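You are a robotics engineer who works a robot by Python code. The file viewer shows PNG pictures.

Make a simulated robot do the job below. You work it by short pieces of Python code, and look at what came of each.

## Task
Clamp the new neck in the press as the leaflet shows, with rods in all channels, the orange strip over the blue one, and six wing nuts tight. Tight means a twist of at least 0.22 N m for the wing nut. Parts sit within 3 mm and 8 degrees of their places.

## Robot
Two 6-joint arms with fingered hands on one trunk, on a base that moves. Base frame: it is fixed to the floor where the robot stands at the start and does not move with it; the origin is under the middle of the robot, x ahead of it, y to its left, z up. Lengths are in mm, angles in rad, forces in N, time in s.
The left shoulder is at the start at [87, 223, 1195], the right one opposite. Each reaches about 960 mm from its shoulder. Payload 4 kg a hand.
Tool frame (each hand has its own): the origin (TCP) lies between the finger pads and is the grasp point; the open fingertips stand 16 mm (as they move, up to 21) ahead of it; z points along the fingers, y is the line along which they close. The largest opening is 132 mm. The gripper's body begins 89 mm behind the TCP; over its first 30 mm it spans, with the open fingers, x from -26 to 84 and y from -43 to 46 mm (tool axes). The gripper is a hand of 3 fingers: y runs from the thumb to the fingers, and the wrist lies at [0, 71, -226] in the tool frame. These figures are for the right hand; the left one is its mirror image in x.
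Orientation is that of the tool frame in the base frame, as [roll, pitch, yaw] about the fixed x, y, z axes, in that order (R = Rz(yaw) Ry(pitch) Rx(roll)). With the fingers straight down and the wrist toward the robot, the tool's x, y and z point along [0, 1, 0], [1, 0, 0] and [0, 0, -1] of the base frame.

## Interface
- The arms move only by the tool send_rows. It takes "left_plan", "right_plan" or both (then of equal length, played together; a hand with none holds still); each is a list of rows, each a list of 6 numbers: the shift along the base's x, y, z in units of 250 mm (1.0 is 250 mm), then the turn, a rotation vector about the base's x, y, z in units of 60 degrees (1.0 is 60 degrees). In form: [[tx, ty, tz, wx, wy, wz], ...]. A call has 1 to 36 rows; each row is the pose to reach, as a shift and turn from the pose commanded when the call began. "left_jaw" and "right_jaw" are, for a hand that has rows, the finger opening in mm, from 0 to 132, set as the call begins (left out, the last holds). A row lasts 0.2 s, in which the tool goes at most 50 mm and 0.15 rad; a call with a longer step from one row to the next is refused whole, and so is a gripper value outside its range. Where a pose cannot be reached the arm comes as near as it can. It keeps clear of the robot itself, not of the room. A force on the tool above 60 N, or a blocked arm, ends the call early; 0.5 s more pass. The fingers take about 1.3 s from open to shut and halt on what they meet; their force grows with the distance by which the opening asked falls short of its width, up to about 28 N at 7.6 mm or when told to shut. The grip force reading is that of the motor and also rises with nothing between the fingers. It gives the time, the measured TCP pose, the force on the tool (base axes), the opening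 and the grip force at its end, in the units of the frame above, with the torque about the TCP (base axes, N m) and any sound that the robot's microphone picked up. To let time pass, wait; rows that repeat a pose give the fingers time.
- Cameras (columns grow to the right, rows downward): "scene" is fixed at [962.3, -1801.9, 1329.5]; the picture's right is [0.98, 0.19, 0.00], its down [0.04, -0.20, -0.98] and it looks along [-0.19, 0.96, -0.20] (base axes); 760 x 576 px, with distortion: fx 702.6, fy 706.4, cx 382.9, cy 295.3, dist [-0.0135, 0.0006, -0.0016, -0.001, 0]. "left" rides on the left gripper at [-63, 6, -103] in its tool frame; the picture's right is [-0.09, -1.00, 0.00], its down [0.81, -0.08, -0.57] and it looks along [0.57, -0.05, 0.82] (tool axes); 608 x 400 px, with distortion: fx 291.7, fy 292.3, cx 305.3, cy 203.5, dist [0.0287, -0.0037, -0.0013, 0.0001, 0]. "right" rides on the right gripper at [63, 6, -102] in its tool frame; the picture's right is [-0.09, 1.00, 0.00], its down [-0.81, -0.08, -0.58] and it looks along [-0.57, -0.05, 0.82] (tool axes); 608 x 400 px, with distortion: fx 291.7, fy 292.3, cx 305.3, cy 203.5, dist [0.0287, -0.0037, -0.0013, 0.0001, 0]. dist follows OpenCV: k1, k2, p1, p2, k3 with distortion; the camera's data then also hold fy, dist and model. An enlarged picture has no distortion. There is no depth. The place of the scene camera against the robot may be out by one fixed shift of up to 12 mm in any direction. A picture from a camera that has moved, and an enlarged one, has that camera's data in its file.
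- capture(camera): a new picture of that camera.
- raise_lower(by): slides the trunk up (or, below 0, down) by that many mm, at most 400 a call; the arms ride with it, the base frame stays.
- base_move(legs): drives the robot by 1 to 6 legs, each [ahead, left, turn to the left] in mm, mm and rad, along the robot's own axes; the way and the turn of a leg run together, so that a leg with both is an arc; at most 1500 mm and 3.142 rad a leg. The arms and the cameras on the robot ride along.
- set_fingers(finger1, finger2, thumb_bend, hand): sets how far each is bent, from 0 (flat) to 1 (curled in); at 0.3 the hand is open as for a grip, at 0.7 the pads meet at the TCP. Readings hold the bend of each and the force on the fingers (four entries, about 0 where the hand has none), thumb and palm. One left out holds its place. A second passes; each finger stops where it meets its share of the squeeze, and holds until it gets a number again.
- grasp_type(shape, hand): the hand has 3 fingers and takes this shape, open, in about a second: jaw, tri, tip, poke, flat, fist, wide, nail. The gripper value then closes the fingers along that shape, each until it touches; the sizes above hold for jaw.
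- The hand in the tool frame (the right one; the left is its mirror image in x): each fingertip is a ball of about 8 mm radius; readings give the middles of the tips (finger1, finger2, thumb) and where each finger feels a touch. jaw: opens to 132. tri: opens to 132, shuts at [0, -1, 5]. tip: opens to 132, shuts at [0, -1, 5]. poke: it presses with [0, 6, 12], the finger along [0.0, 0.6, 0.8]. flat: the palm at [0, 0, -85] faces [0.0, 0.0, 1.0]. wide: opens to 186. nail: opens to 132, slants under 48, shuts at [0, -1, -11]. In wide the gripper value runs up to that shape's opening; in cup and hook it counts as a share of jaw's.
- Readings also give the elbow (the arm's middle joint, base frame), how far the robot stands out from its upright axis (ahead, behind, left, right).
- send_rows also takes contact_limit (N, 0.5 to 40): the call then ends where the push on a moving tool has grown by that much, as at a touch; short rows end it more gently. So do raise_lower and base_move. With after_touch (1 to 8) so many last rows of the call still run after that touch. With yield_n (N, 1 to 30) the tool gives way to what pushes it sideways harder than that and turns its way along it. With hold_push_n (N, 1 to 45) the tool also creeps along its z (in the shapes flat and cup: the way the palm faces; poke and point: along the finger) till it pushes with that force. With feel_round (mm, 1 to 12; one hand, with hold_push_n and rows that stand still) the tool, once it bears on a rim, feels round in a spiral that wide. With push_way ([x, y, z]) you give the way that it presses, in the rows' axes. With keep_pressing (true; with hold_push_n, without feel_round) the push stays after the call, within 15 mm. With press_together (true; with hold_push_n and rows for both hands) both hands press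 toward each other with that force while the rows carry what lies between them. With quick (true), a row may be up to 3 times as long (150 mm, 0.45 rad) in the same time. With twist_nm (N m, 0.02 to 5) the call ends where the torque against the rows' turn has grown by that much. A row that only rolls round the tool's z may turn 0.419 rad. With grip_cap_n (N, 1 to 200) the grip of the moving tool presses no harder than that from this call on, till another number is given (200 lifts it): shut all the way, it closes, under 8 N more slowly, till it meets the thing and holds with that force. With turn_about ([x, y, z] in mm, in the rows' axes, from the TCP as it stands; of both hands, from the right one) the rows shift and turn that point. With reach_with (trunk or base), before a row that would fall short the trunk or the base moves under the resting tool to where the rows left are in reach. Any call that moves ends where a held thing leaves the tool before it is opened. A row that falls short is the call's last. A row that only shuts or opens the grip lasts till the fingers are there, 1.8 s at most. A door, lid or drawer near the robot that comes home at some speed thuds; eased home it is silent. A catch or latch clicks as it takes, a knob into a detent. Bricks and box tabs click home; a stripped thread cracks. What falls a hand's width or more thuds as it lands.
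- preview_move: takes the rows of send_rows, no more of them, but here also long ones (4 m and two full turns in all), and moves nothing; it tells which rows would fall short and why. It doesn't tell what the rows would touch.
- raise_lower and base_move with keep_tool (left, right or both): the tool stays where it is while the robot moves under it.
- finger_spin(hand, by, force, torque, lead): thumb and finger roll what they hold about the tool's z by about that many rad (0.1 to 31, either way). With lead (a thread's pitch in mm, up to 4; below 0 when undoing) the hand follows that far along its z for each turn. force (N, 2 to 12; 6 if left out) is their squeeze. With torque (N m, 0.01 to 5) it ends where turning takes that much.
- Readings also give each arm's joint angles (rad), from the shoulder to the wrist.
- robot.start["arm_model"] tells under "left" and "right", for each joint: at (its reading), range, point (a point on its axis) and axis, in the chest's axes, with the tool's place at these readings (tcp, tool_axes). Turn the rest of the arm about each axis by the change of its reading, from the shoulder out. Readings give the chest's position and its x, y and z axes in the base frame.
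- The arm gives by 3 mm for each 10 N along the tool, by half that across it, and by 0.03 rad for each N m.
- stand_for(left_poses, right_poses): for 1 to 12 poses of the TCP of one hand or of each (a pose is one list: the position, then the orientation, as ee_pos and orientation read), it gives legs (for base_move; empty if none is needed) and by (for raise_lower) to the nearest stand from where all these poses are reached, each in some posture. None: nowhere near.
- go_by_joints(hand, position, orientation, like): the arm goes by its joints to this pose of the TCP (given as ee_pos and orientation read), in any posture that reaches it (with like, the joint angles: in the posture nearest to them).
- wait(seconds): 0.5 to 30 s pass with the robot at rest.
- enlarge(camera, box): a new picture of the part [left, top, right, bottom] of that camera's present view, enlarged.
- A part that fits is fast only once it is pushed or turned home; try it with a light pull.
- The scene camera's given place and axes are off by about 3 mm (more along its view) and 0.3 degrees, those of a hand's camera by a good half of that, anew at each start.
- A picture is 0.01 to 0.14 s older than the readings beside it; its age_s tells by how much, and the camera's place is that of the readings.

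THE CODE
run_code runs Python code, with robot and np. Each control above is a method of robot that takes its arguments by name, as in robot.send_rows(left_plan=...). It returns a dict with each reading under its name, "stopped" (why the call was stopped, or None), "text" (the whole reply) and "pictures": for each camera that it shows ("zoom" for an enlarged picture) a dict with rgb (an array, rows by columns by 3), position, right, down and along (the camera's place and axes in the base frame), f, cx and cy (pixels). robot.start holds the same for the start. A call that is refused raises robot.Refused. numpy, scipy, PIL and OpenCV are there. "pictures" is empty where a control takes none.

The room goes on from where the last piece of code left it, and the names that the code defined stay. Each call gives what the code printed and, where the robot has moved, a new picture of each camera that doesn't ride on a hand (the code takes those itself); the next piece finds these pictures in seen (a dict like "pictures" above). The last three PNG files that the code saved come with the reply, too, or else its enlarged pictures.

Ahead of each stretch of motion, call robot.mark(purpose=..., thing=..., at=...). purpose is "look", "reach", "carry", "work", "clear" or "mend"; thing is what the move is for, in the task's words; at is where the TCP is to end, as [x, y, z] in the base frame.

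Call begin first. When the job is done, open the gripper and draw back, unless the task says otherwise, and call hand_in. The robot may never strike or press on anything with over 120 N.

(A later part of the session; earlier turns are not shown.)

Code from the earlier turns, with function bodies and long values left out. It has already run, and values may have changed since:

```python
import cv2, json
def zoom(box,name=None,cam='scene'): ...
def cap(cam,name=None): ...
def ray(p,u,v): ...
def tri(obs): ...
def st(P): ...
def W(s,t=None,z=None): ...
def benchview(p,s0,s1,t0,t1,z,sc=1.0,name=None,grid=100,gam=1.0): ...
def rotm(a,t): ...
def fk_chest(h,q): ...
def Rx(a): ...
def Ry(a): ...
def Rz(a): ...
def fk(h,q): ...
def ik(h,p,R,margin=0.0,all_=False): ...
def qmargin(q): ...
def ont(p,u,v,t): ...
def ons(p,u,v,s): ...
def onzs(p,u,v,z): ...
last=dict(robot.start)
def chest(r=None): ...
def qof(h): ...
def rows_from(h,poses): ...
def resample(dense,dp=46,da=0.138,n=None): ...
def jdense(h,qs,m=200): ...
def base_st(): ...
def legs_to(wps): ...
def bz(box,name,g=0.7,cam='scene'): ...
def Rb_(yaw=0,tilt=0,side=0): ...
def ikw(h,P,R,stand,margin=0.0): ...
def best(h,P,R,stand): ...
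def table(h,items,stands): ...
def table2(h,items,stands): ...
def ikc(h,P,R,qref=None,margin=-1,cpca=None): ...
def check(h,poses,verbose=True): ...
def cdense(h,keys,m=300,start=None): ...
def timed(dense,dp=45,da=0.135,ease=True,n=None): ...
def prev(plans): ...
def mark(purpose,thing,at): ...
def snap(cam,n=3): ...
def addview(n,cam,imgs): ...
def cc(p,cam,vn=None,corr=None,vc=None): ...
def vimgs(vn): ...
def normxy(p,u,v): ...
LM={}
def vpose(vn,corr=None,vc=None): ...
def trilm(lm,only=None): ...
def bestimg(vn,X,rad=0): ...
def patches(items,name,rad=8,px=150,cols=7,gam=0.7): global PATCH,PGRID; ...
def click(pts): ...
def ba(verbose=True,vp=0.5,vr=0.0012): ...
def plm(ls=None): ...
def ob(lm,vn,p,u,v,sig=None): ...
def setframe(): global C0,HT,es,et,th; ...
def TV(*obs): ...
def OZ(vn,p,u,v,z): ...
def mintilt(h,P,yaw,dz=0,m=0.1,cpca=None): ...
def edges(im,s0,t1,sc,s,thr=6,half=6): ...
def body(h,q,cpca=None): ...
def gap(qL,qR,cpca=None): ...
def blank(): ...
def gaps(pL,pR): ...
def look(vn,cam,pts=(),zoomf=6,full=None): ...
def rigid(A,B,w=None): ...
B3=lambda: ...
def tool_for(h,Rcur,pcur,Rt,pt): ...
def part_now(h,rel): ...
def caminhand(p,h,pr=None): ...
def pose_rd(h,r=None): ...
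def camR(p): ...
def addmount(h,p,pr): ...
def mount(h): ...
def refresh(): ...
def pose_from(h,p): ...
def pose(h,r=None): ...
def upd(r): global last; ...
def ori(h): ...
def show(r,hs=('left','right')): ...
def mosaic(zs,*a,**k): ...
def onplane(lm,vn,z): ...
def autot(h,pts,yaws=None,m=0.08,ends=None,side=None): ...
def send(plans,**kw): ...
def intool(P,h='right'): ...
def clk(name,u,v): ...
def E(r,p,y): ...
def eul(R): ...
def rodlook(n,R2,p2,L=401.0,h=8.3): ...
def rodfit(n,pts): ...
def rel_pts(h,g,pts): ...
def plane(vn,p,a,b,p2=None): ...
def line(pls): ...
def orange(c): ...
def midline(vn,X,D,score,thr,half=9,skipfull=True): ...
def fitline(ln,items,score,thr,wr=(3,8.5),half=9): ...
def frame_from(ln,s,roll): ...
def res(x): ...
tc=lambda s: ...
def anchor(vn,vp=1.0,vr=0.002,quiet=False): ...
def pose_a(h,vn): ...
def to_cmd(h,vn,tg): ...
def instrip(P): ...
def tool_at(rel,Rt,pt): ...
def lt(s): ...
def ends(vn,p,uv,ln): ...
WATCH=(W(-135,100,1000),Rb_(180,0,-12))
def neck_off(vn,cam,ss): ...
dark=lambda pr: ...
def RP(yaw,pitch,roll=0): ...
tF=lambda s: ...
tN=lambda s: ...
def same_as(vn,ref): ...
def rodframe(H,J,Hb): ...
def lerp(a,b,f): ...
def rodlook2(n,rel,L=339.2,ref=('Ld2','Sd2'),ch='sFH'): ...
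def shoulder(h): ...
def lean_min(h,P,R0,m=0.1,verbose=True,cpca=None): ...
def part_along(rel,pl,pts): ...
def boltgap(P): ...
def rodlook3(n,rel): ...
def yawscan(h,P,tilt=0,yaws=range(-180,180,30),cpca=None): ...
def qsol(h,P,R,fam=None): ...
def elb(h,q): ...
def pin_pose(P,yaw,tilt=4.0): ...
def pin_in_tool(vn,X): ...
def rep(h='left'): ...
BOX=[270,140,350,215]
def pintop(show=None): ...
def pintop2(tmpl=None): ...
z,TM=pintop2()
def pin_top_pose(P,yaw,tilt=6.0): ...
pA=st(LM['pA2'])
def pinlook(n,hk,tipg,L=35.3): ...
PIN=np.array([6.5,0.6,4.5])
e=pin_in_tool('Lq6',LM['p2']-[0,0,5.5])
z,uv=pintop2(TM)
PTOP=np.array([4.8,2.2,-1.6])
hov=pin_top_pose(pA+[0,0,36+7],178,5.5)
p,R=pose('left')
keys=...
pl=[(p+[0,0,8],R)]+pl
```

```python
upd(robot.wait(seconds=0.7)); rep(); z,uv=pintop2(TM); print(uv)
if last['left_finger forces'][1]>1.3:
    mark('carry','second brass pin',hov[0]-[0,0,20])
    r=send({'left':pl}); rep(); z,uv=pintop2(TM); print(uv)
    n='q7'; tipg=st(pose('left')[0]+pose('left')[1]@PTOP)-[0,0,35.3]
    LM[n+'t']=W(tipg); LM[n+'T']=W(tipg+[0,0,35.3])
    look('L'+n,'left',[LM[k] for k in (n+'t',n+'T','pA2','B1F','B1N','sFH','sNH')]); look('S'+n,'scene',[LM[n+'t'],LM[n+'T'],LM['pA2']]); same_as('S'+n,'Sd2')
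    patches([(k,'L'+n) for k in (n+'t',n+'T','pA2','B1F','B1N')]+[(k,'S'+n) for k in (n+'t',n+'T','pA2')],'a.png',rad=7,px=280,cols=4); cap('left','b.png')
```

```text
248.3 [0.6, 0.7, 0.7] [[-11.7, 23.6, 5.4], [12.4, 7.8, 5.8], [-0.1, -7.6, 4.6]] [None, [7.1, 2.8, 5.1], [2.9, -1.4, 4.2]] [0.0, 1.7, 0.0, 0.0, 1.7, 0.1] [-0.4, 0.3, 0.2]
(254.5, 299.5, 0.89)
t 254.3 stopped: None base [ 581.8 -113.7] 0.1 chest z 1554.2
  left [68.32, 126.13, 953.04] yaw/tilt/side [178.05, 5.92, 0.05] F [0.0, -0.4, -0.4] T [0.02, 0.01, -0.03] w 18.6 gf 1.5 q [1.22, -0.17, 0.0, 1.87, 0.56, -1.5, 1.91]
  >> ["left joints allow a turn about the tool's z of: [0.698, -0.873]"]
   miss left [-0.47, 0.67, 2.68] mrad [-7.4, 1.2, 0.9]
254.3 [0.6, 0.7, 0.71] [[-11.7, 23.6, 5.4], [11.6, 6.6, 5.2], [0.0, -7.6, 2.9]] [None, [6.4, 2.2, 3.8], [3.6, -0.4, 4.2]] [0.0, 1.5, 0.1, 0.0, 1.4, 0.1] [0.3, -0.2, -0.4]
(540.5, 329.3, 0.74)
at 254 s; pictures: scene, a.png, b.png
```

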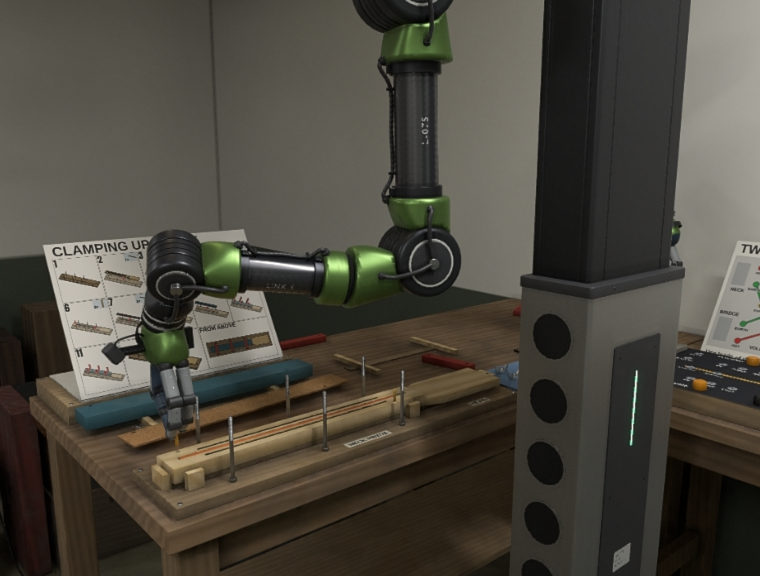

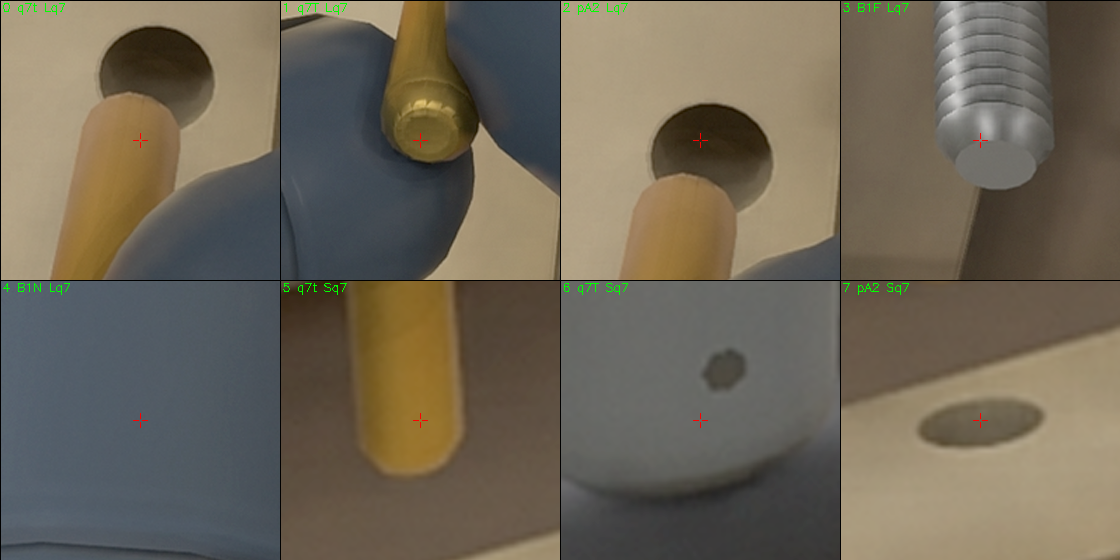

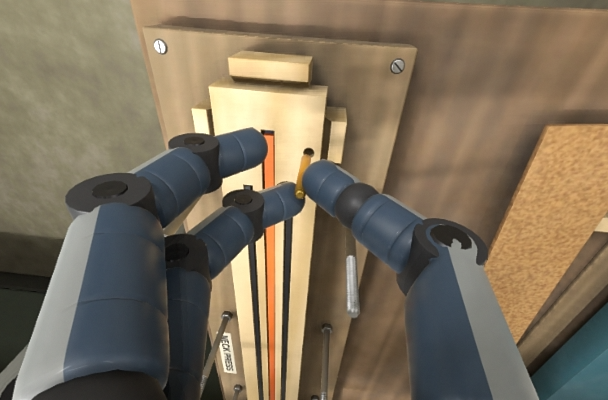

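```python
click([(712,158),(995,164),(981,423)]); anchor('Lq7')
click([(130,138),(411,451)])
tip=st(trilm('q7t')); hole=st(trilm('pA2',only=['Lq7','Sq7'])); print(tip,hole,pin_in_tool('Lq7',W(tip)))
p,R=pose('left'); dv=hole+[0,0,2.8]-tip; print(dv)
b=(W(st(p)+dv),R); r=send({'left':[lerp((p,R),b,0.6),b]}); rep()
pinlook('q8','pA2',tip+dv)
```

```text
Lq7 2 pts [-0.58, -0.9, 0.54] [0.6, -0.2, 0.3] res [0.1, -0.0, -0.2, -0.1]
[ 72.2 122.8 918.7] [ 73.6 123.2 909. ] [ 4.5 -1.  33.5]
[ 1.4  0.5 -6.9]
t 255.1 stopped: None base [ 581.7 -113.6] 0.1 chest z 1554.2
  left [68.64, 127.27, 944.31] yaw/tilt/side [177.99, 5.9, 0.07] F [-0.6, 0.7, -0.1] T [-0.03, -0.05, 0.01] w 18.6 gf 1.9 q [1.21, -0.18, 0.0, 1.85, 0.56, -1.48, 1.9]
  >> ["left joints allow a turn about the tool's z of: [0.873, -0.873]"]
   miss left [-1.04, 0.67, -1.84] mrad [0.5, 0.3, -1.2]
255.1 [0.6, 0.7, 0.71] [[-11.7, 23.6, 5.4], [11.6, 6.6, 5.2], [0.0, -7.6, 2.9]] [None, [5.7, 3.0, 3.9], [2.9, -1.0, 4.0]] [0.1, 1.5, 0.0, 0.1, 1.5, 0.1] [-0.9, 0.0, -0.1]
at 255 s; pictures: scene, a.png
```

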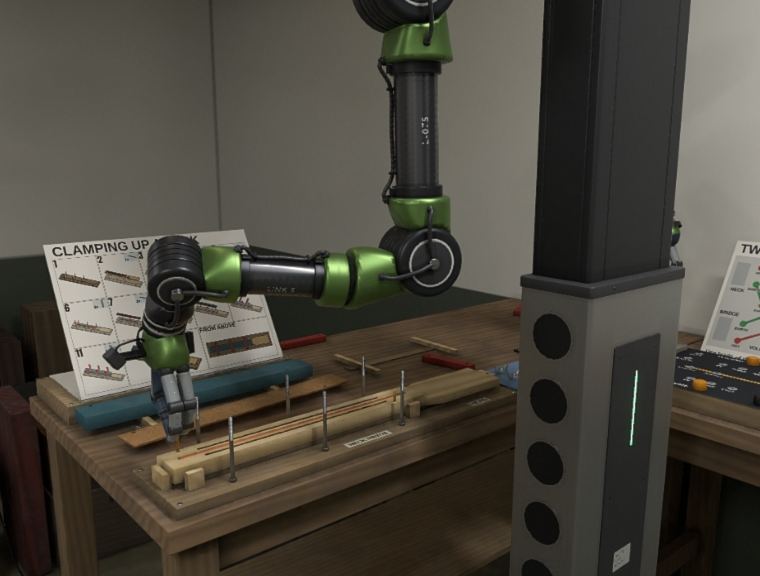

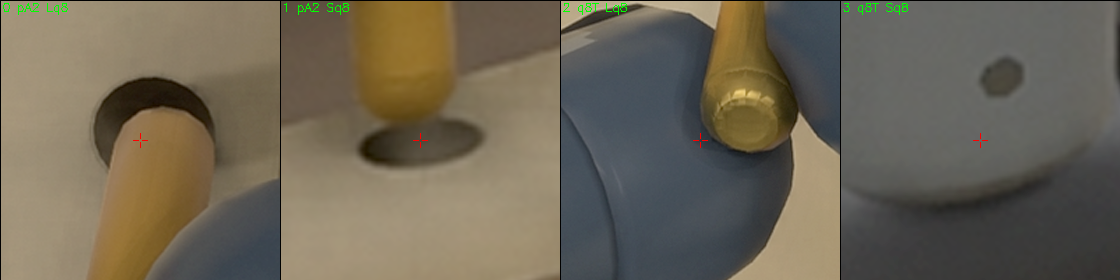

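```python
p,R=pose('left'); c=st(p)+[0.5,-0.6,0]
r=send({'left':[(W(c-[0,0,k]),R) for k in (0.5,2,4,6,8,10,12,14)]},contact_limit=2); rep()
LM['tmp']=LM['pA2']+[0,0,12]; look('Sq9','scene',[LM['tmp']]); same_as('Sq9','Sd2'); look('Lq9','left',[LM['tmp']])
patches([('tmp','Sq9'),('tmp','Lq9')],'a.png',rad=22,px=440,cols=2)
```

```text
t 257.2 stopped: None base [ 581.7 -113.6] 0.1 chest z 1554.2
  left [70.84, 128.5, 929.94] yaw/tilt/side [177.98, 5.94, -0.03] F [-0.1, 0.7, -1.0] T [0.02, -0.01, 0.0] w 18.4 gf 1.1 q [1.21, -0.18, 0.0, 1.81, 0.56, -1.44, 1.88]
  >> ["left joints allow a turn about the tool's z of: [0.873, -0.873]"]
   miss left [1.69, 1.83, -0.37] mrad [-0.8, -1.8, 0.0]
257.2 [0.6, 0.71, 0.71] [[-11.7, 23.6, 5.4], [11.6, 6.6, 5.2], [0.0, -7.6, 2.9]] [None, [4.9, 2.9, 3.9], [3.2, 0.2, 3.6]] [0.0, 1.4, 0.1, 0.0, 1.5, 0.1] [-0.6, 0.4, -1.0]
at 257 s; pictures: scene, a.png
```

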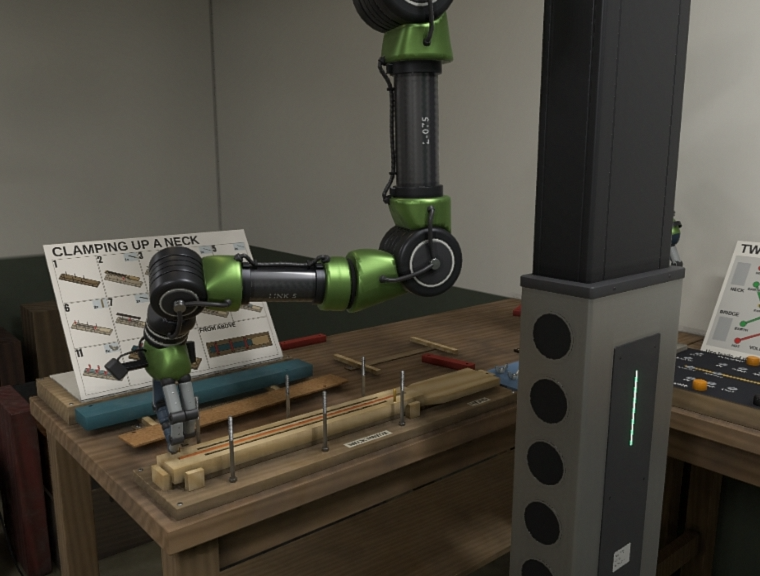

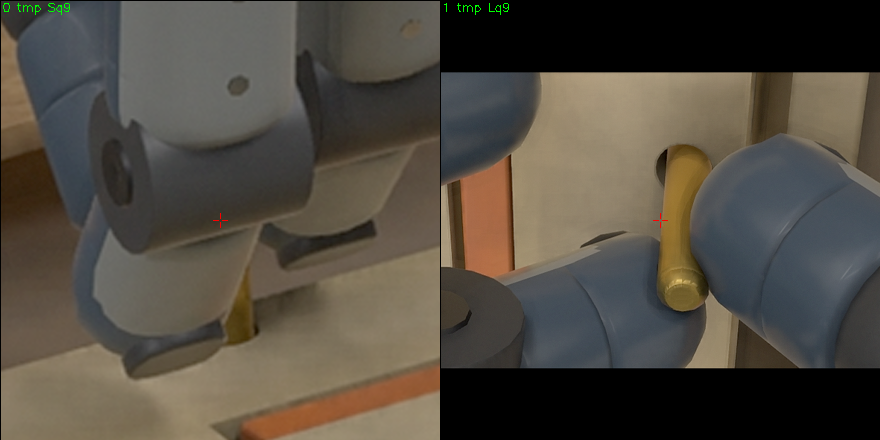

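```python
p,R=pose('left'); mark('clear','second brass pin',WATCH[0])
r=send({'left':[(p,R)]*3},left_jaw=40,grip_cap_n=24); rep()
p,R=pose('left')
pl=[(p+[0,0,6],R)]+timed(cdense('left',[(p+[0,0,32],R),(W(20,120,985),Rb_(179,3,-3)),WATCH],start=(p+[0,0,6],R)),dp=44,da=0.13); check('left',pl); print([st(p).round(0).tolist() for p,R in pl])
if last['left_width']>12 and prev({'left':pl}):
    r=send({'left':pl},left_jaw=60)
    LM['pinA']=LM['pA2']+[0,0,22]; LM['pinB']=LM['pB2']+[0,0,22]
    look('Lw2','left',[LM[k] for k in ('sHN','sHF','pinA','pinB','B1N','B1F','B2N','B2F','B3N','B3F','pA2','pB2')]); look('Sw2','scene',[LM['pinA'],LM['pinB'],LM['pA2'],LM['pB2']]); same_as('Sw2','Sd2')
    patches([(k,'Lw2') for k in ('sHN','sHF','B1N','B1F','B2N','B2F','B3N','B3F','pinA','pinB')]+[('pinA','Sw2'),('pinB','Sw2')],'a.png',rad=7,px=180,cols=6)
```

```text
t 258.8 stopped: None base [ 581.7 -113.6] 0.1 chest z 1554.2
  left [70.98, 128.48, 929.85] yaw/tilt/side [177.99, 5.93, -0.03] F [0.0, -0.5, 0.1] T [0.04, -0.02, -0.01] w 39.1 gf 0.0 q [1.21, -0.18, 0.0, 1.81, 0.56, -1.44, 1.88]
  >> ["left joints allow a turn about the tool's z of: [0.873, -0.873]"]
   miss left [0.14, -0.02, -0.09] mrad [0.1, 0.0, 0.2]
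258.8 [0.57, 0.58, 0.58] [[-12.6, 29.1, 4.8], [12.3, 28.3, 4.2], [0.0, -29.6, 3.4]] None [0.0, 0.1, 0.1, 0.0, 0.1, 0.0] [0.4, -0.3, 0.1]
  left: 9 rows, min margin 0.29 at 6, max dq 0.17, elbow z>= 1178, end q [1.46, 0.48, 0.0, 1.14, 0.72, -1.7, 1.83]
[[71.0, 128.0, 936.0], [71.0, 128.0, 958.0], [45.0, 124.0, 979.0], [10.0, 118.0, 987.0], [-26.0, 113.0, 992.0], [-62.0, 109.0, 997.0], [-99.0, 104.0, 999.0], [-124.0, 101.0, 1000.0], [-135.0, 100.0, 1000.0]]
every row is in reach
t 261.2 stopped: None base [ 581.8 -113.7] 0.1 chest z 1553.8
  left [-138.59, 98.48, 999.6] yaw/tilt/side [179.95, 0.01, -12.17] F [0.4, -0.5, -0.6] T [-0.02, -0.02, 0.02] w 59.1 gf 0.1 q [1.46, 0.48, 0.0, 1.14, 0.72, -1.7, 1.83]
  >> ["left joints allow a turn about the tool's z of: [0.698, -1.047]"]
   miss left [-3.59, -1.52, -0.4] mrad [-0.2, -2.9, -0.8]
at 261 s; pictures: scene, a.png
```

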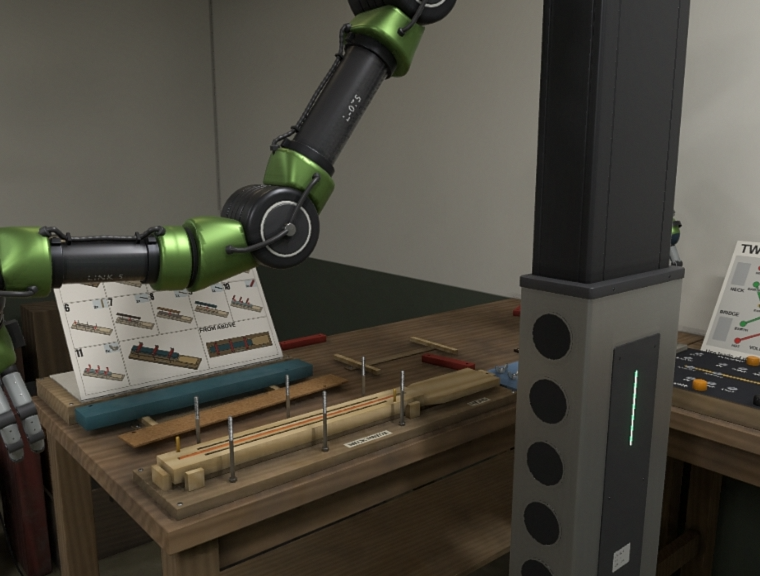

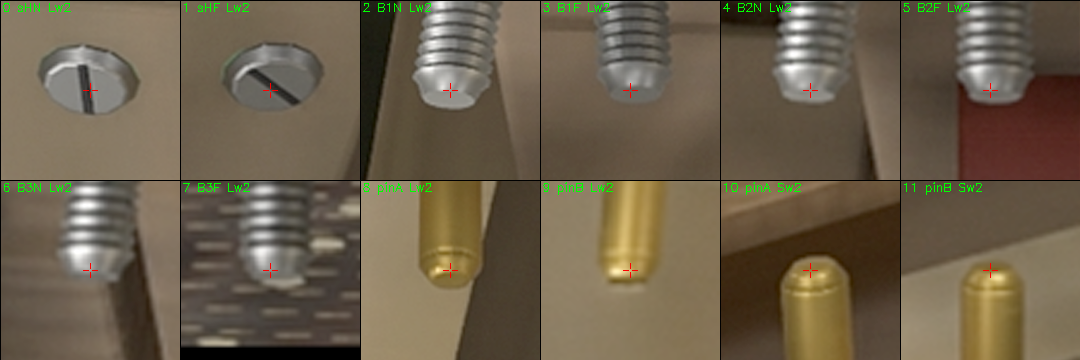

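```python
click([(87,89),(271,86),(449,99),(631,97),(809,97),(993,98),(92,278),(271,278)]); anchor('Lw2')
click([(448,279),(815,263),(627,279),(992,266)])
for k in ('pinA','pinB'): LM[k]=trilm(k); print(k,st(LM[k]).round(2))
print(np.linalg.norm(LM['pinA']-LM['pinB']))
print(st(trilm('fB')), onplane('fB','Rp1',866.0))
look('Rp1b','right',[W(s,t,866) for s in (1330,1380,1430) for t in (140,200)]+[LM['fB']])
mosaic(vimgs('Rp1b'),1280,1460,120,230,866,0.2,'a.png')
mosaic(vimgs('S'),950,1460,120,270,866,0.35,'b.png')
mosaic(vimgs('Rh2'),960,1100,180,270,866,0.2,'c.png')
```

```text
Lw2 8 pts [0.03, 0.06, 1.17] [-0.1, 0.0, 0.8] res [-0.4, 0.5, 0.5, 1.3, -0.6, -1.2, 0.6, -0.7, 0.0, 0.3, -0.1, -0.3, -0.5, 0.2, 0.6, -0.0]
pinA [ 73.9 123.1 931.6]
pinB [448.2  77.1 931.6]
377.19771953506825
[1374.3  154.9  865.9] [1374.4  154.8  866. ]
at 261 s; pictures: a.png, b.png, c.png
```

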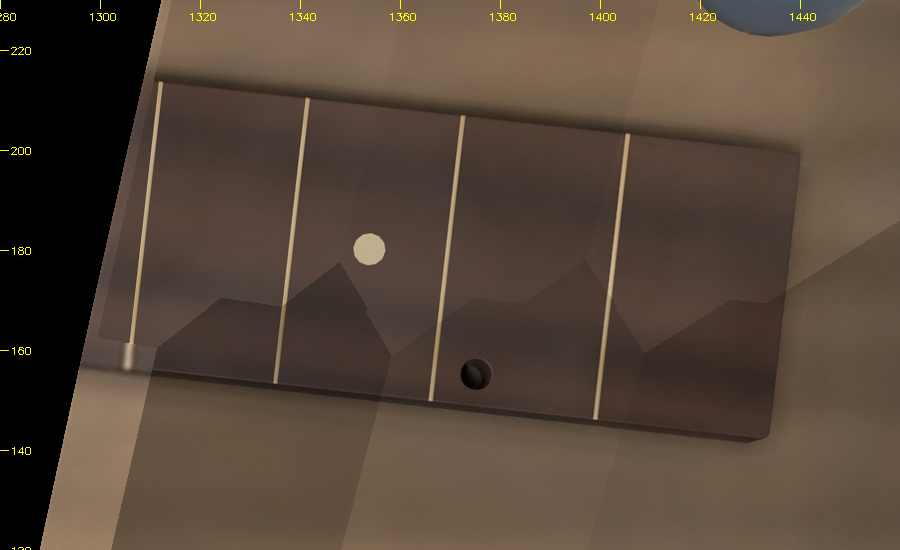

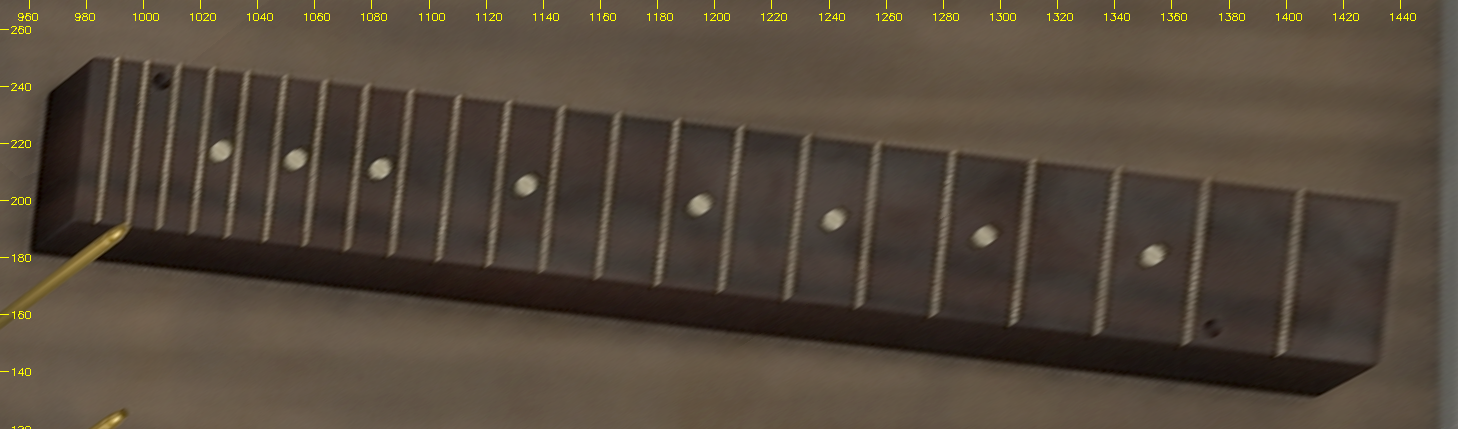

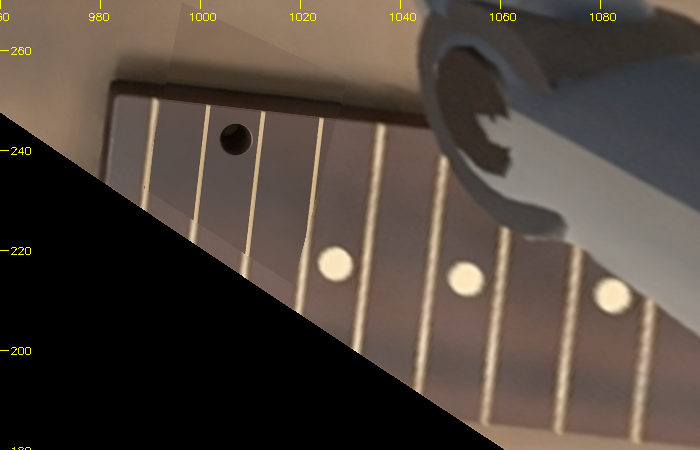

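```python
LM['fB']=W(1374.7,155.0,866.0)
fA=st(LM['fA']); fB=st(LM['fB'])
HA=np.array([25.2,23.0,0]); HB=np.array([400.0,-23.0,0])
def board_from(A,B):
    a=np.arctan2(*(B-A)[[1,0]])-np.arctan2(*(HB-HA)[[1,0]]); Rz_=Rz(a); o=(A+B)/2-Rz_@(HA+HB)/2; return np.rad2deg(a),o
yawF,oF=board_from(fA,fB); gF=oF+Rz(np.deg2rad(yawF))@[262,0,0]; print(yawF,oF,gF,np.linalg.norm(fA-fB),np.linalg.norm(HA-HB))
yawP,oP=board_from(st(LM['pinA']),st(LM['pinB'])); print(yawP,oP)
for z in (866,900,950): 
    q=ikc('right',W(gF[0],gF[1],z),Rb_(yawF,0)); print(z,round(qmargin(q),2),q.round(2))
mark('reach','fretboard',W(gF[0],gF[1],862))
upd(robot.grasp_type(shape='nail',hand='right'))
pl=timed(cdense('right',[(W(1262,180,935),Rb_(yawF,5)),(W(gF[0],gF[1]+1,897),Rb_(yawF,1.5))]),dp=40); check('right',pl)
if prev({'right':pl}):
    r=send({'right':pl},right_jaw=56); rep('right'); cap('right','a.png')
```

```text
-6.322254865779729 [979.6 221.9 866. ] [1240.   193.1  866. ] 377.719461006617 377.612287935655
-0.0002601633186680288 [ 48.5 100.1 931.6]
866 0.34 [ 1.   0.6  0.   0.6 -0.5 -1.7 -0.8]
900 0.2 [ 1.   0.5  0.   0.9 -0.5 -1.8 -0.9]
950 0.05 [ 1.   0.4  0.   1.1 -0.6 -2.  -1. ]
  right: 7 rows, min margin 0.12 at 1, max dq 0.09, elbow z>= 1232, end q [0.99, 0.47, 0.0, 0.88, -0.51, -1.79, -0.88]
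every row is in reach
t 264.9 stopped: None base [ 581.7 -113.6] 0.1 chest z 1552.4
  right [1240.73, 193.08, 895.86] yaw/tilt/side [-6.39, 1.07, -0.13] F [-0.3, -0.2, 0.4] T [-0.0, -0.03, 0.0] w 56.0 gf 0.2 q [0.99, 0.48, 0.0, 0.86, -0.52, -1.78, -0.88]
  >> ["right joints allow a turn about the tool's z of: [4.014, -1.92]"]
   miss right [0.71, -0.98, -1.14] mrad [-7.2, 3.1, -1.2]
264.9 [0.55, 0.55, 0.48] [[11.5, 35.1, -4.2], [-12.5, 36.5, -5.7], [-0.2, -36.5, -7.2]] None [0.1, 0.1, 0.1, 0.0, 0.1, 0.1] [0.0, -0.4, 0.4]
at 265 s; pictures: scene, a.png
```

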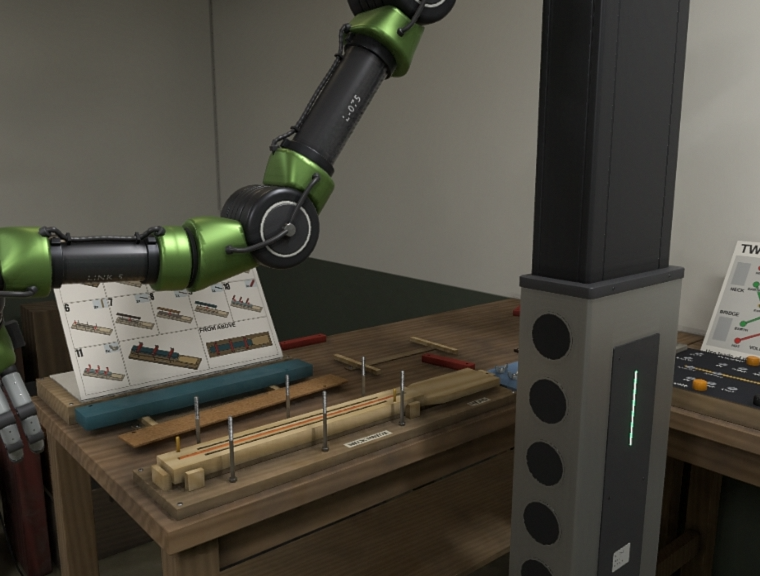

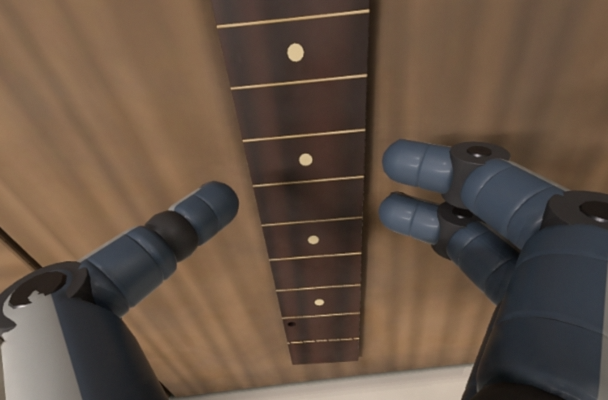

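```python
look('Rn1','right',[LM['fB']]+[W(gF+Rz(np.deg2rad(yawF))@[u,v,0]) for u in (-30,10,50) for v in (-29,29)])
p,R=pose('right')
r=send({'right':[(p-[0,0,6],R),(p-[0,0,12],R),(p-[0,0,16],R)]},right_jaw=50); rep('right')
bz([190,120,440,270],'a.png',0.55,'right')
look('Rn2','right',[LM['fB']]+[W(gF+Rz(np.deg2rad(yawF))@[u,v,0]) for u in (-30,10,50) for v in (-29,29)])
patches([('fB','Rn1'),('fB','Rn2')],'b.png',rad=10,px=240,cols=2)
```

```text
t 266.2 stopped: None base [ 581.7 -113.6] 0.1 chest z 1552.4
  right [1240.17, 193.62, 879.22] yaw/tilt/side [-6.28, 1.1, -0.08] F [0.5, 0.0, 0.5] T [0.0, 0.03, -0.01] w 50.6 gf 0.1 q [0.99, 0.51, 0.0, 0.76, -0.51, -1.72, -0.84]
  >> ["right joints allow a turn about the tool's z of: [4.014, -1.92]"]
   miss right [-0.56, 0.54, -0.64] mrad [0.5, -1.0, 2.0]
266.2 [0.58, 0.58, 0.48] [[12.2, 32.6, -8.6], [-11.4, 33.1, -8.5], [-0.3, -34.2, -11.4]] None [0.0, 0.1, 0.0, 0.1, 0.0, 0.0] [0.3, 0.4, 0.5]
at 266 s; pictures: scene, a.png, b.png
```

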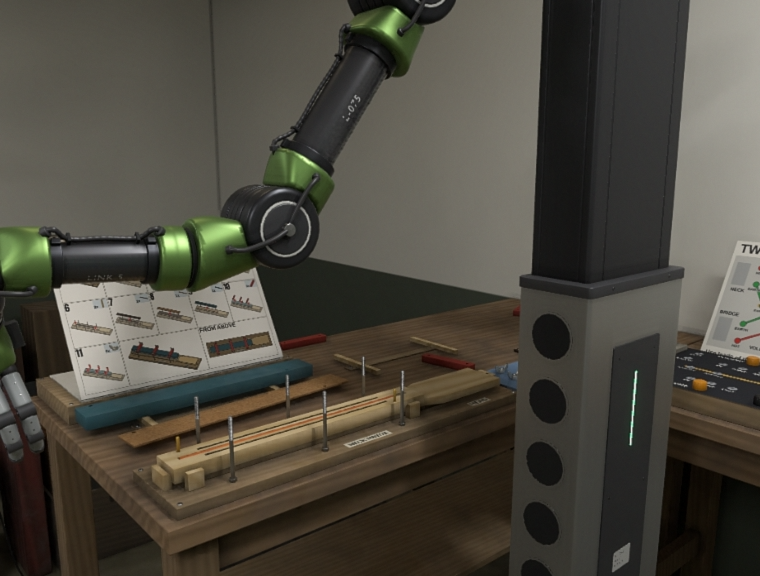

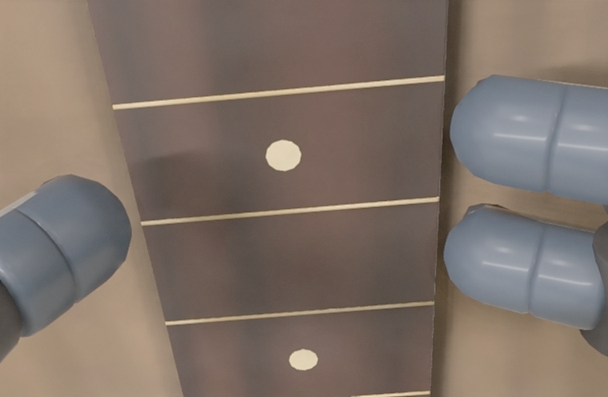

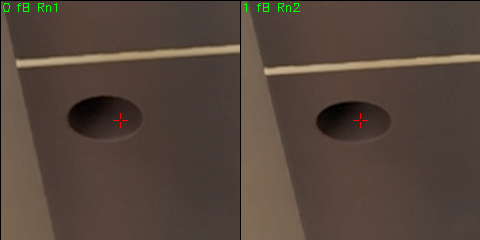

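```python
click([(105,118),(354,121)]); anchor('Rn2')
P0,R0=pose('right')
im=mosaic(vimgs('Rn2'),1200,1290,150,235,866,0.1,'a.png')
for s in (1205,1215,1275,1285):
    e=edges(im,1200,235,0.1,s,3,10); c=oF[1]+(s-oF[0])*np.tan(np.deg2rad(yawF)); print(s,round(c-29.18,2),round(c+29.18,2),[(round(float(a),2),b) for a,b in e if min(abs(a-c-29),abs(a-c+29))<3])
print(st(pose_a('right','Rn2')[0]),st(P0))
```

```text
Rn2 1 pts [0.4, -0.05, 0.04] [0.1, 0.3, -0.2] res [0.1, -0.0]
1205 167.77 226.13 [(225.66, 5)]
1215 166.66 225.02 [(224.53, 6)]
1275 160.01 218.37 [(220.06, -8), (218.92, -3), (217.84, 6), (159.88, 5)]
1285 158.91 217.27 [(216.73, 7), (158.73, 6)]
[1240.2  194.1  879.2] [1240.2  193.6  879.2]
at 266 s; pictures: a.png
```

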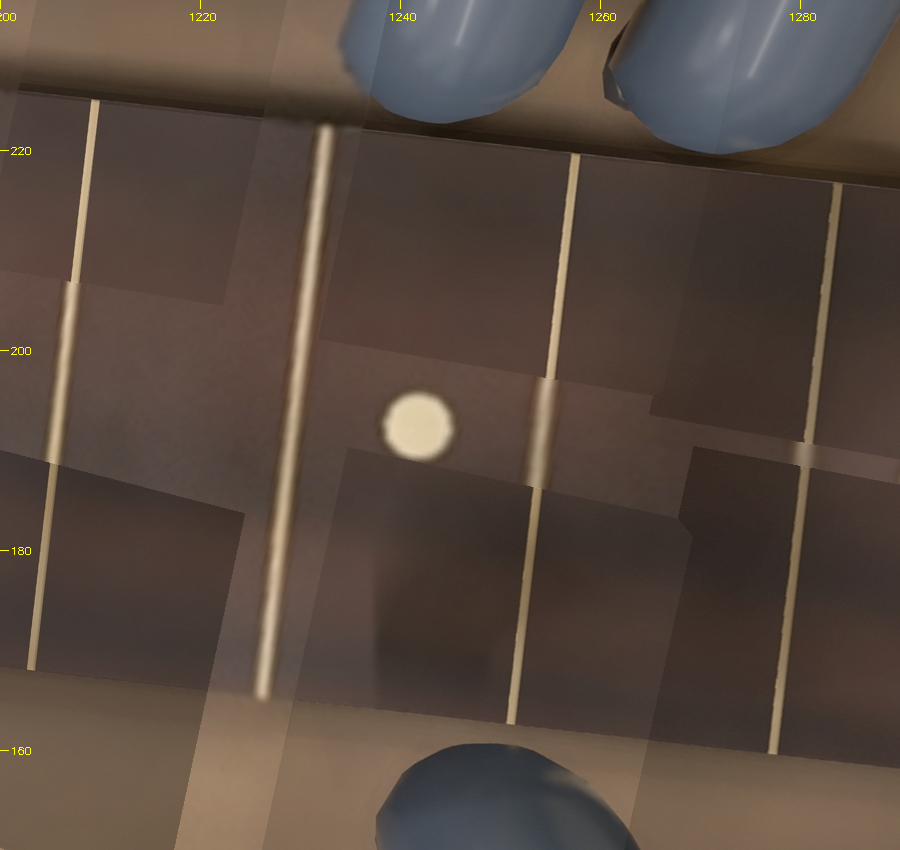

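```python
p,R=pose('right'); R2=Rb_(yawF,2.0)
pl=[(p-[0,0,k],R2) for k in (5,10,13,14.5,16,17.2,18.4,19.6)]
r=send({'right':pl},contact_limit=4); rep('right')
bz([190,120,440,270],'a.png',0.55,'right')
```

```text
t 268.7 stopped: stopped in row 8 (right hand): the force on the tool changed by as much as was asked; the commanded pose now lies on the row's line, as far along as the tool got base [ 581.8 -113.7] 0.1 chest z 1552.3
  right [1241.28, 194.71, 863.43] yaw/tilt/side [-6.21, 2.06, 0.0] F [-0.8, -1.0, 1.1] T [-0.02, -0.03, -0.02] w 50.1 gf 0.1 q [1.0, 0.54, 0.0, 0.66, -0.5, -1.64, -0.81]
  >> ["right joints allow a turn about the tool's z of: [0.524, -1.92]", "stopped in row 8 (right hand): the force on the tool changed by as much as was asked; the commanded pose now lies on the row's line, as far along as the tool got"]
   miss right [1.11, 1.09, 3.81] mrad [1.1, -0.2, 1.9]
268.7 [0.58, 0.58, 0.48] [[12.2, 32.6, -8.6], [-11.4, 33.1, -8.5], [0.4, -35.3, -11.4]] [None, None, [0.2, -29.3, -5.1]] [0.2, 0.2, 0.0, 0.1, 1.8, 0.1] [0.3, -1.2, 1.1]
at 269 s; pictures: scene, a.png
```

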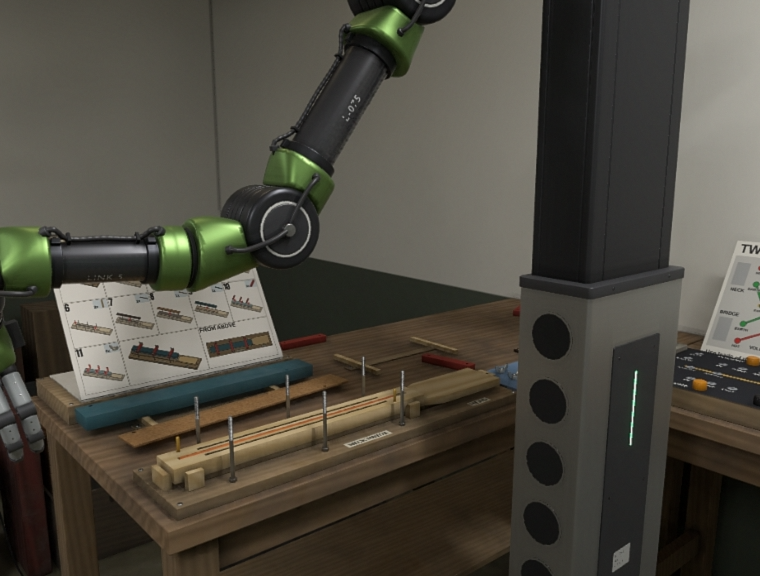

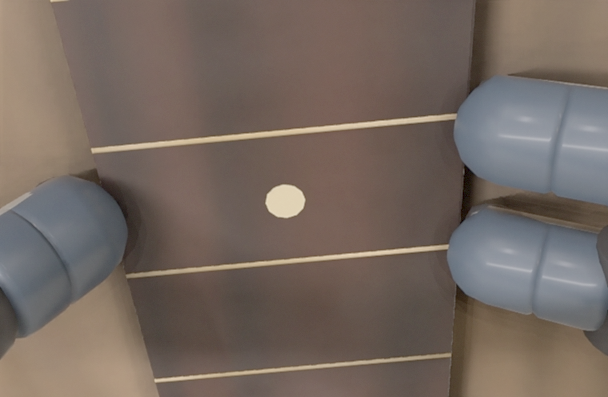

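```python
p,R=pose('right')
r=send({'right':[(p,R)]*6},right_jaw=47,hold_push_n=5,grip_cap_n=24); rep('right')
bz([190,120,440,270],'a.png',0.55,'right')
```

```text
t 270.5 stopped: None base [ 581.7 -113.6] 0.1 chest z 1552.0
  right [1240.44, 194.74, 862.6] yaw/tilt/side [-6.26, 1.9, 0.16] F [-0.5, 1.3, 4.8] T [-0.15, 0.02, -0.01] w 46.6 gf 0.7 q [0.99, 0.54, 0.0, 0.65, -0.5, -1.64, -0.8]
  >> ["right joints allow a turn about the tool's z of: [0.524, -1.92]"]
   miss right [-0.84, 0.03, -0.83] mrad [-3.2, -2.5, -0.9]
270.5 [0.59, 0.59, 0.48] [[12.1, 32.1, -10.8], [-11.5, 32.8, -10.3], [0.2, -30.2, -12.6]] [[12.4, 27.9, -3.1], [-10.2, 27.6, -2.1], [0.9, -29.7, -4.8]] [0.5, 0.5, 0.0, 0.0, 5.1, 0.0] [-1.3, 0.4, 4.8]
at 271 s; pictures: scene, a.png
```

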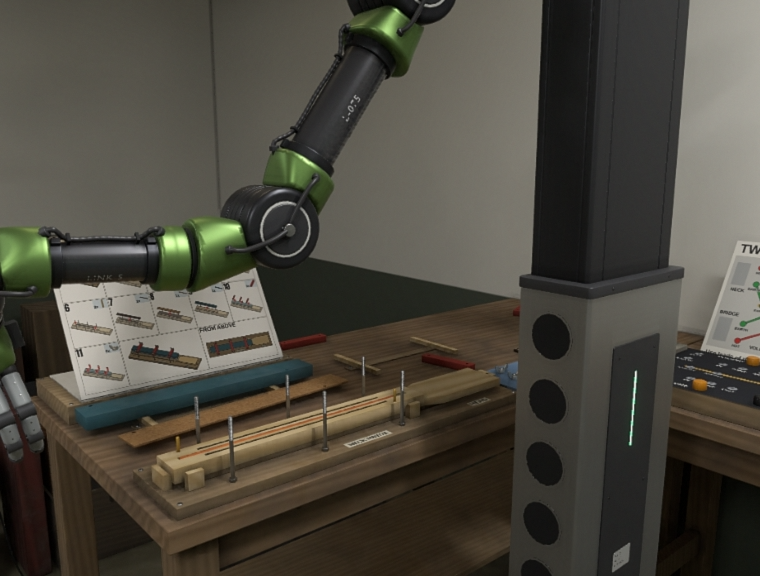

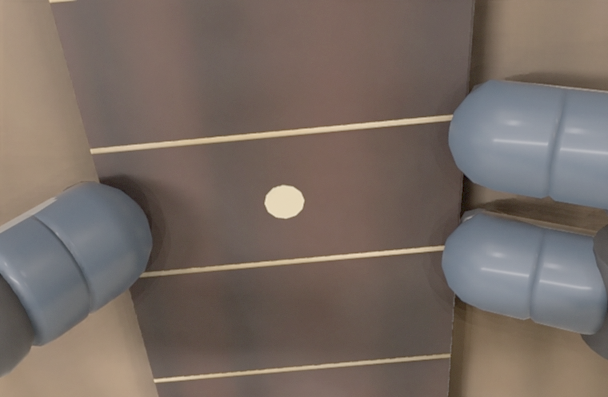

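```python
p,R=pose('right'); R2=R@Rx(np.deg2rad(0.8))
r=send({'right':[(p-[0,0,0.4],R2)]*5},right_jaw=0,grip_cap_n=24); rep('right')
upd(robot.wait(seconds=0.5)); rep('right')
bz([190,120,440,270],'a.png',0.55,'right')
```

```text
t 271.7 stopped: None base [ 581.8 -113.7] 0.1 chest z 1552.0
  right [1241.67, 194.61, 861.67] yaw/tilt/side [-6.12, 1.46, -0.05] F [0.3, 1.2, 4.4] T [-0.01, -0.01, 0.0] w 46.5 gf 24.2 q [0.99, 0.55, 0.0, 0.63, -0.5, -1.64, -0.8]
  >> ["right joints allow a turn about the tool's z of: [0.349, -1.92]"]
   miss right [1.23, -0.13, -0.53] mrad [6.7, 3.1, 2.5]
271.7 [0.59, 0.59, 0.48] [[12.1, 32.1, -10.8], [-11.9, 31.9, -11.2], [0.2, -30.2, -12.6]] [[12.5, 27.7, -2.7], [-10.9, 28.4, -2.8], [-0.8, -29.5, -2.9]] [9.8, 10.1, 0.0, 0.0, 20.6, 0.0] [-0.8, 1.0, 4.4]
272.2 [0.59, 0.59, 0.48] [[12.1, 32.1, -10.8], [-11.9, 31.9, -11.2], [0.2, -30.2, -12.6]] [[12.3, 28.6, -3.5], [-10.9, 28.4, -3.2], [-1.0, -29.7, -3.2]] [10.1, 10.1, 0.1, 0.0, 21.1, 0.0] [0.3, 0.5, 5.0]
at 272 s; pictures: scene, a.png
```

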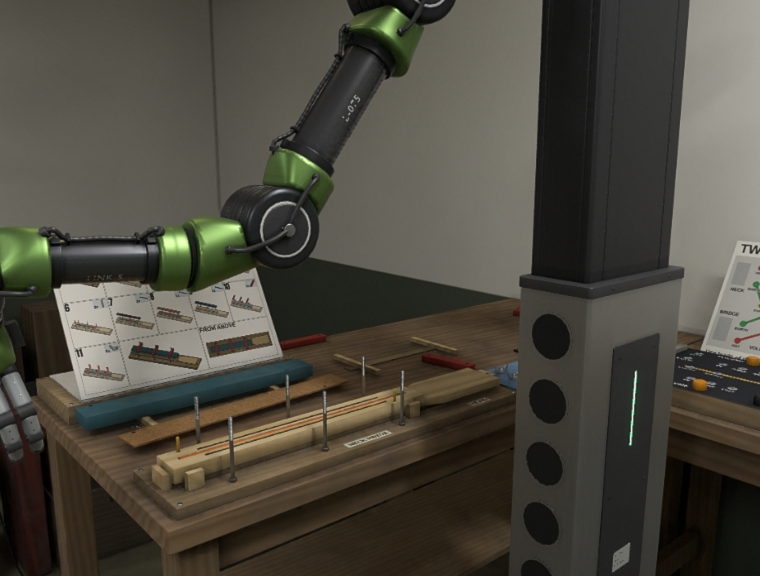

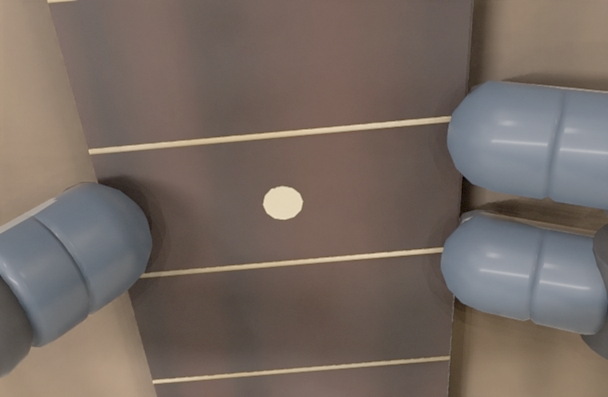

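```python
def dots():
    out=[]
    for box in ([280,175,335,225],[285,255,345,345],[265,40,335,110]):
        z=zoom(box,cam='right'); g=z['rgb'].astype(float).mean(2); m=(cv2.GaussianBlur(g,(0,0),2)>0.5*(np.median(g)+g.max())).astype(np.uint8)
        m=cv2.morphologyEx(m,cv2.MORPH_OPEN,np.ones((13,13),np.uint8)); n,lab,stt,cen=cv2.connectedComponentsWithStats(m)
        for i in range(1,n):
            o,d=ray(cc(z,'right'),*cen[i]); P0,R0=pose('right'); o=R0.T@(o-P0); d=R0.T@d; out.append((o+d*(-5-o[2])/d[2])[:2].round(2).tolist())
    return out
print(dots()); GF=pose('right')
mark('carry','fretboard',W(310.5,101.5,911))
p,R=pose('right'); r=send({'right':[(p+[0,0,k],R) for k in (3,6,9)]}); rep('right'); print(dots())
for i in range(2): upd(robot.wait(seconds=1.0)); rep('right'); print(dots(),last['right_mean force'],last['right_torque'])
cap('right','a.png')
```

```text
[[-0.28, -1.58], [-52.7, -1.74], [46.32, -1.47], [35.29, -16.19]]
t 273.2 stopped: None base [ 581.8 -113.7] 0.1 chest z 1554.1
  right [1241.3, 193.75, 868.26] yaw/tilt/side [-6.25, 1.32, -0.15] F [0.0, 0.4, -1.3] T [-0.02, -0.01, 0.01] w 47.3 gf 23.5 q [0.99, 0.53, 0.0, 0.69, -0.5, -1.67, -0.82]
  >> ["right joints allow a turn about the tool's z of: [0.698, -1.92]"]
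   miss right [-0.42, -0.83, -2.4] mrad [-4.0, 2.2, -2.2]
273.2 [0.59, 0.59, 0.48] [[12.9, 32.0, -10.6], [-11.6, 31.9, -10.2], [0.2, -30.2, -12.6]] [[12.9, 28.2, -2.2], [-11.3, 28.3, -2.0], [-0.7, -30.4, -3.3]] [9.6, 9.7, 0.0, 0.0, 20.8, 0.0] [-0.3, 0.3, -1.3]
[[-0.07, -1.6], [-52.87, -1.76], [46.45, -1.5], [35.4, -16.96]]
274.2 [0.59, 0.59, 0.48] [[12.9, 32.0, -10.6], [-11.6, 31.9, -10.2], [0.2, -30.2, -12.6]] [[13.7, 28.5, -1.6], [-10.7, 27.8, -2.1], [-1.2, -29.6, -2.8]] [9.5, 9.8, 0.1, 0.0, 20.8, 0.0] [0.7, 0.7, -1.0]
[[-0.07, -1.59], [-52.88, -1.75], [46.45, -1.48], [35.39, -16.92]] [0.07, -0.16, -1.37] [0.03, -0.03, -0.02]
275.2 [0.59, 0.59, 0.48] [[12.9, 32.0, -10.6], [-11.6, 31.9, -10.2], [0.2, -30.2, -12.6]] [[12.9, 27.6, -1.8], [-10.9, 28.1, -1.4], [-0.4, -29.6, -3.2]] [9.8, 9.7, 0.0, 0.0, 21.0, 0.1] [-0.8, -0.8, -1.0]
[[-0.08, -1.61], [-52.88, -1.75], [46.44, -1.49], [35.4, -16.94]] [0.03, -0.08, -1.02] [0.06, -0.03, 0.0]
at 275 s; pictures: scene, a.png
```

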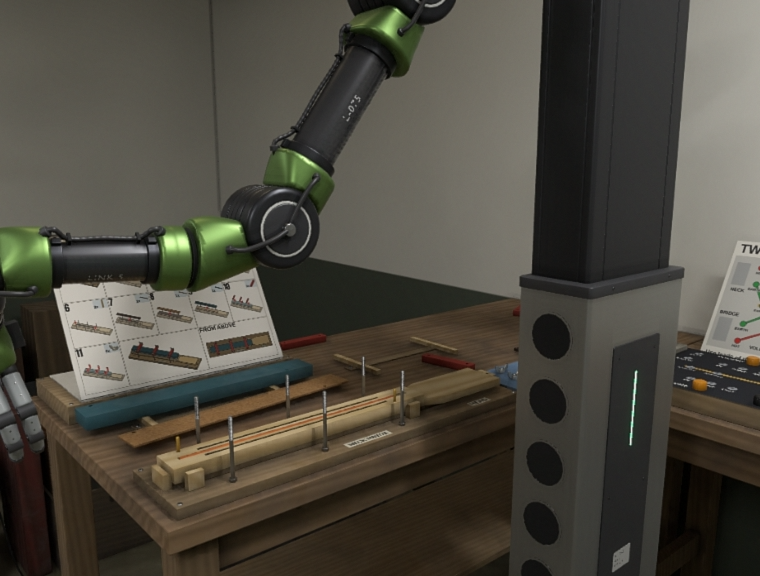

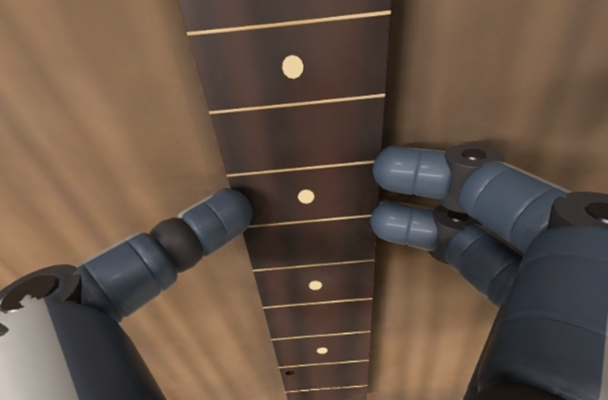

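```python
P0,R0=pose('right'); B=B3()
# board frame from the tool: centre line through the dots, top 4.7 behind the TCP, level at tilt 1.3
Rtb=B.T@R0@(Rb_(yawF+0.14,1.3).T@B@RP(yawF,0))
dot=st(P0+R0@[-0.1,-1.6,-4.7]); oB=dot-Rtb@[263.8,0,0]; relF=((P0,R0),Rtb,oB); print(oB,oF)
hov=tool_at(relF,RP(0,0),(48.5,100.1,931.6+6+9)); hs=st(hov[0]); print(hs)
pts=[(1238,196,905),(1170,250,975),(980,380,1010),(770,430,1020),(560,340,1022),(410,185,1018),(hs[0]+8,hs[1]+3,1003)]
keys=autot('right',pts,yaws=[-6,-6,-4,-2,0,0,0],m=0.12)+[hov]
pl=timed(cdense('right',keys),dp=44,da=0.12); pl=pl[:-1]+[lerp(pl[-2],pl[-1],0.7),pl[-1]]; m,q=check('right',pl); g=gaps([],pl); ok=prev({'right':pl})
A=part_along(relF,pl,[(u,v,-6) for v in (-29,29) for u in np.linspace(0,460,93)])
for (p,R),a in zip(pl,A): print(st(p).round(0),a[:,2].min().round(0),round(boltgap(a)))
```

```text
[979.3 221.6 873.5] [979.6 221.9 866. ]
[312.2 101.8 941.9]
    (1238, 196, 905) 0.0    (1170, 250, 975) 27.0    (980, 380, 1010) 37.0    (770, 430, 1020) 39.0    (560, 340, 1022) 39.0    (410, 185, 1018) 34.0    (np.float64(320.19583122404276), np.float64(104.80596920336848), 1003) 9.0
  right: 34 rows, min margin 0.10 at 2, max dq 0.28, elbow z>= 1179, end q [-1.19, 0.43, 0.0, 1.07, 0.63, -1.75, 1.22]
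  arm gap 82 at 29
every row is in reach
[1240.  195.  894.] 892.0 534
[1228.  204.  928.] 925.0 523
[1215.  214.  944.] 938.0 511
[1200.  226.  957.] 947.0 499
[1183.  240.  969.] 956.0 484
[1152.  264.  981.] 965.0 459
[1119.  290.  990.] 973.0 435
[1086.  316.  997.] 979.0 413
[1052.  341. 1002.] 984.0 393
[1016.  364. 1007.] 988.0 372
[ 977.  381. 1010.] 991.0 351
[ 936.  395. 1013.] 993.0 329
[ 896.  408. 1016.] 996.0 311
[ 854.  419. 1018.] 997.0 296
[ 812.  427. 1019.] 999.0 283
[ 769.  430. 1020.] 1000.0 271
[ 727.  425. 1021.] 1001.0 256
[ 686.  411. 1021.] 1001.0 240
[ 648.  393. 1022.] 1002.0 219
[ 610.  372. 1022.] 1002.0 197
[ 574.  349. 1022.] 1002.0 173
[ 539.  325. 1022.] 1002.0 149
[ 508.  295. 1022.] 1001.0 120
[ 480.  263. 1021.] 1001.0 89
[ 452.  230. 1020.] 1001.0 58
[ 423.  198. 1019.] 1000.0 32
[ 393.  169. 1017.] 1000.0 27
[ 364.  142. 1014.] 1001.0 43
[ 343.  123. 1011.] 1001.0 44
[ 325.  108. 1006.] 999.0 37
[315. 103. 985.] 981.0 22
[312. 102. 955.] 953.0 20
[312. 102. 946.] 944.0 20
[312. 102. 942.] 941.0 20
at 275 s; pictures: scene
```

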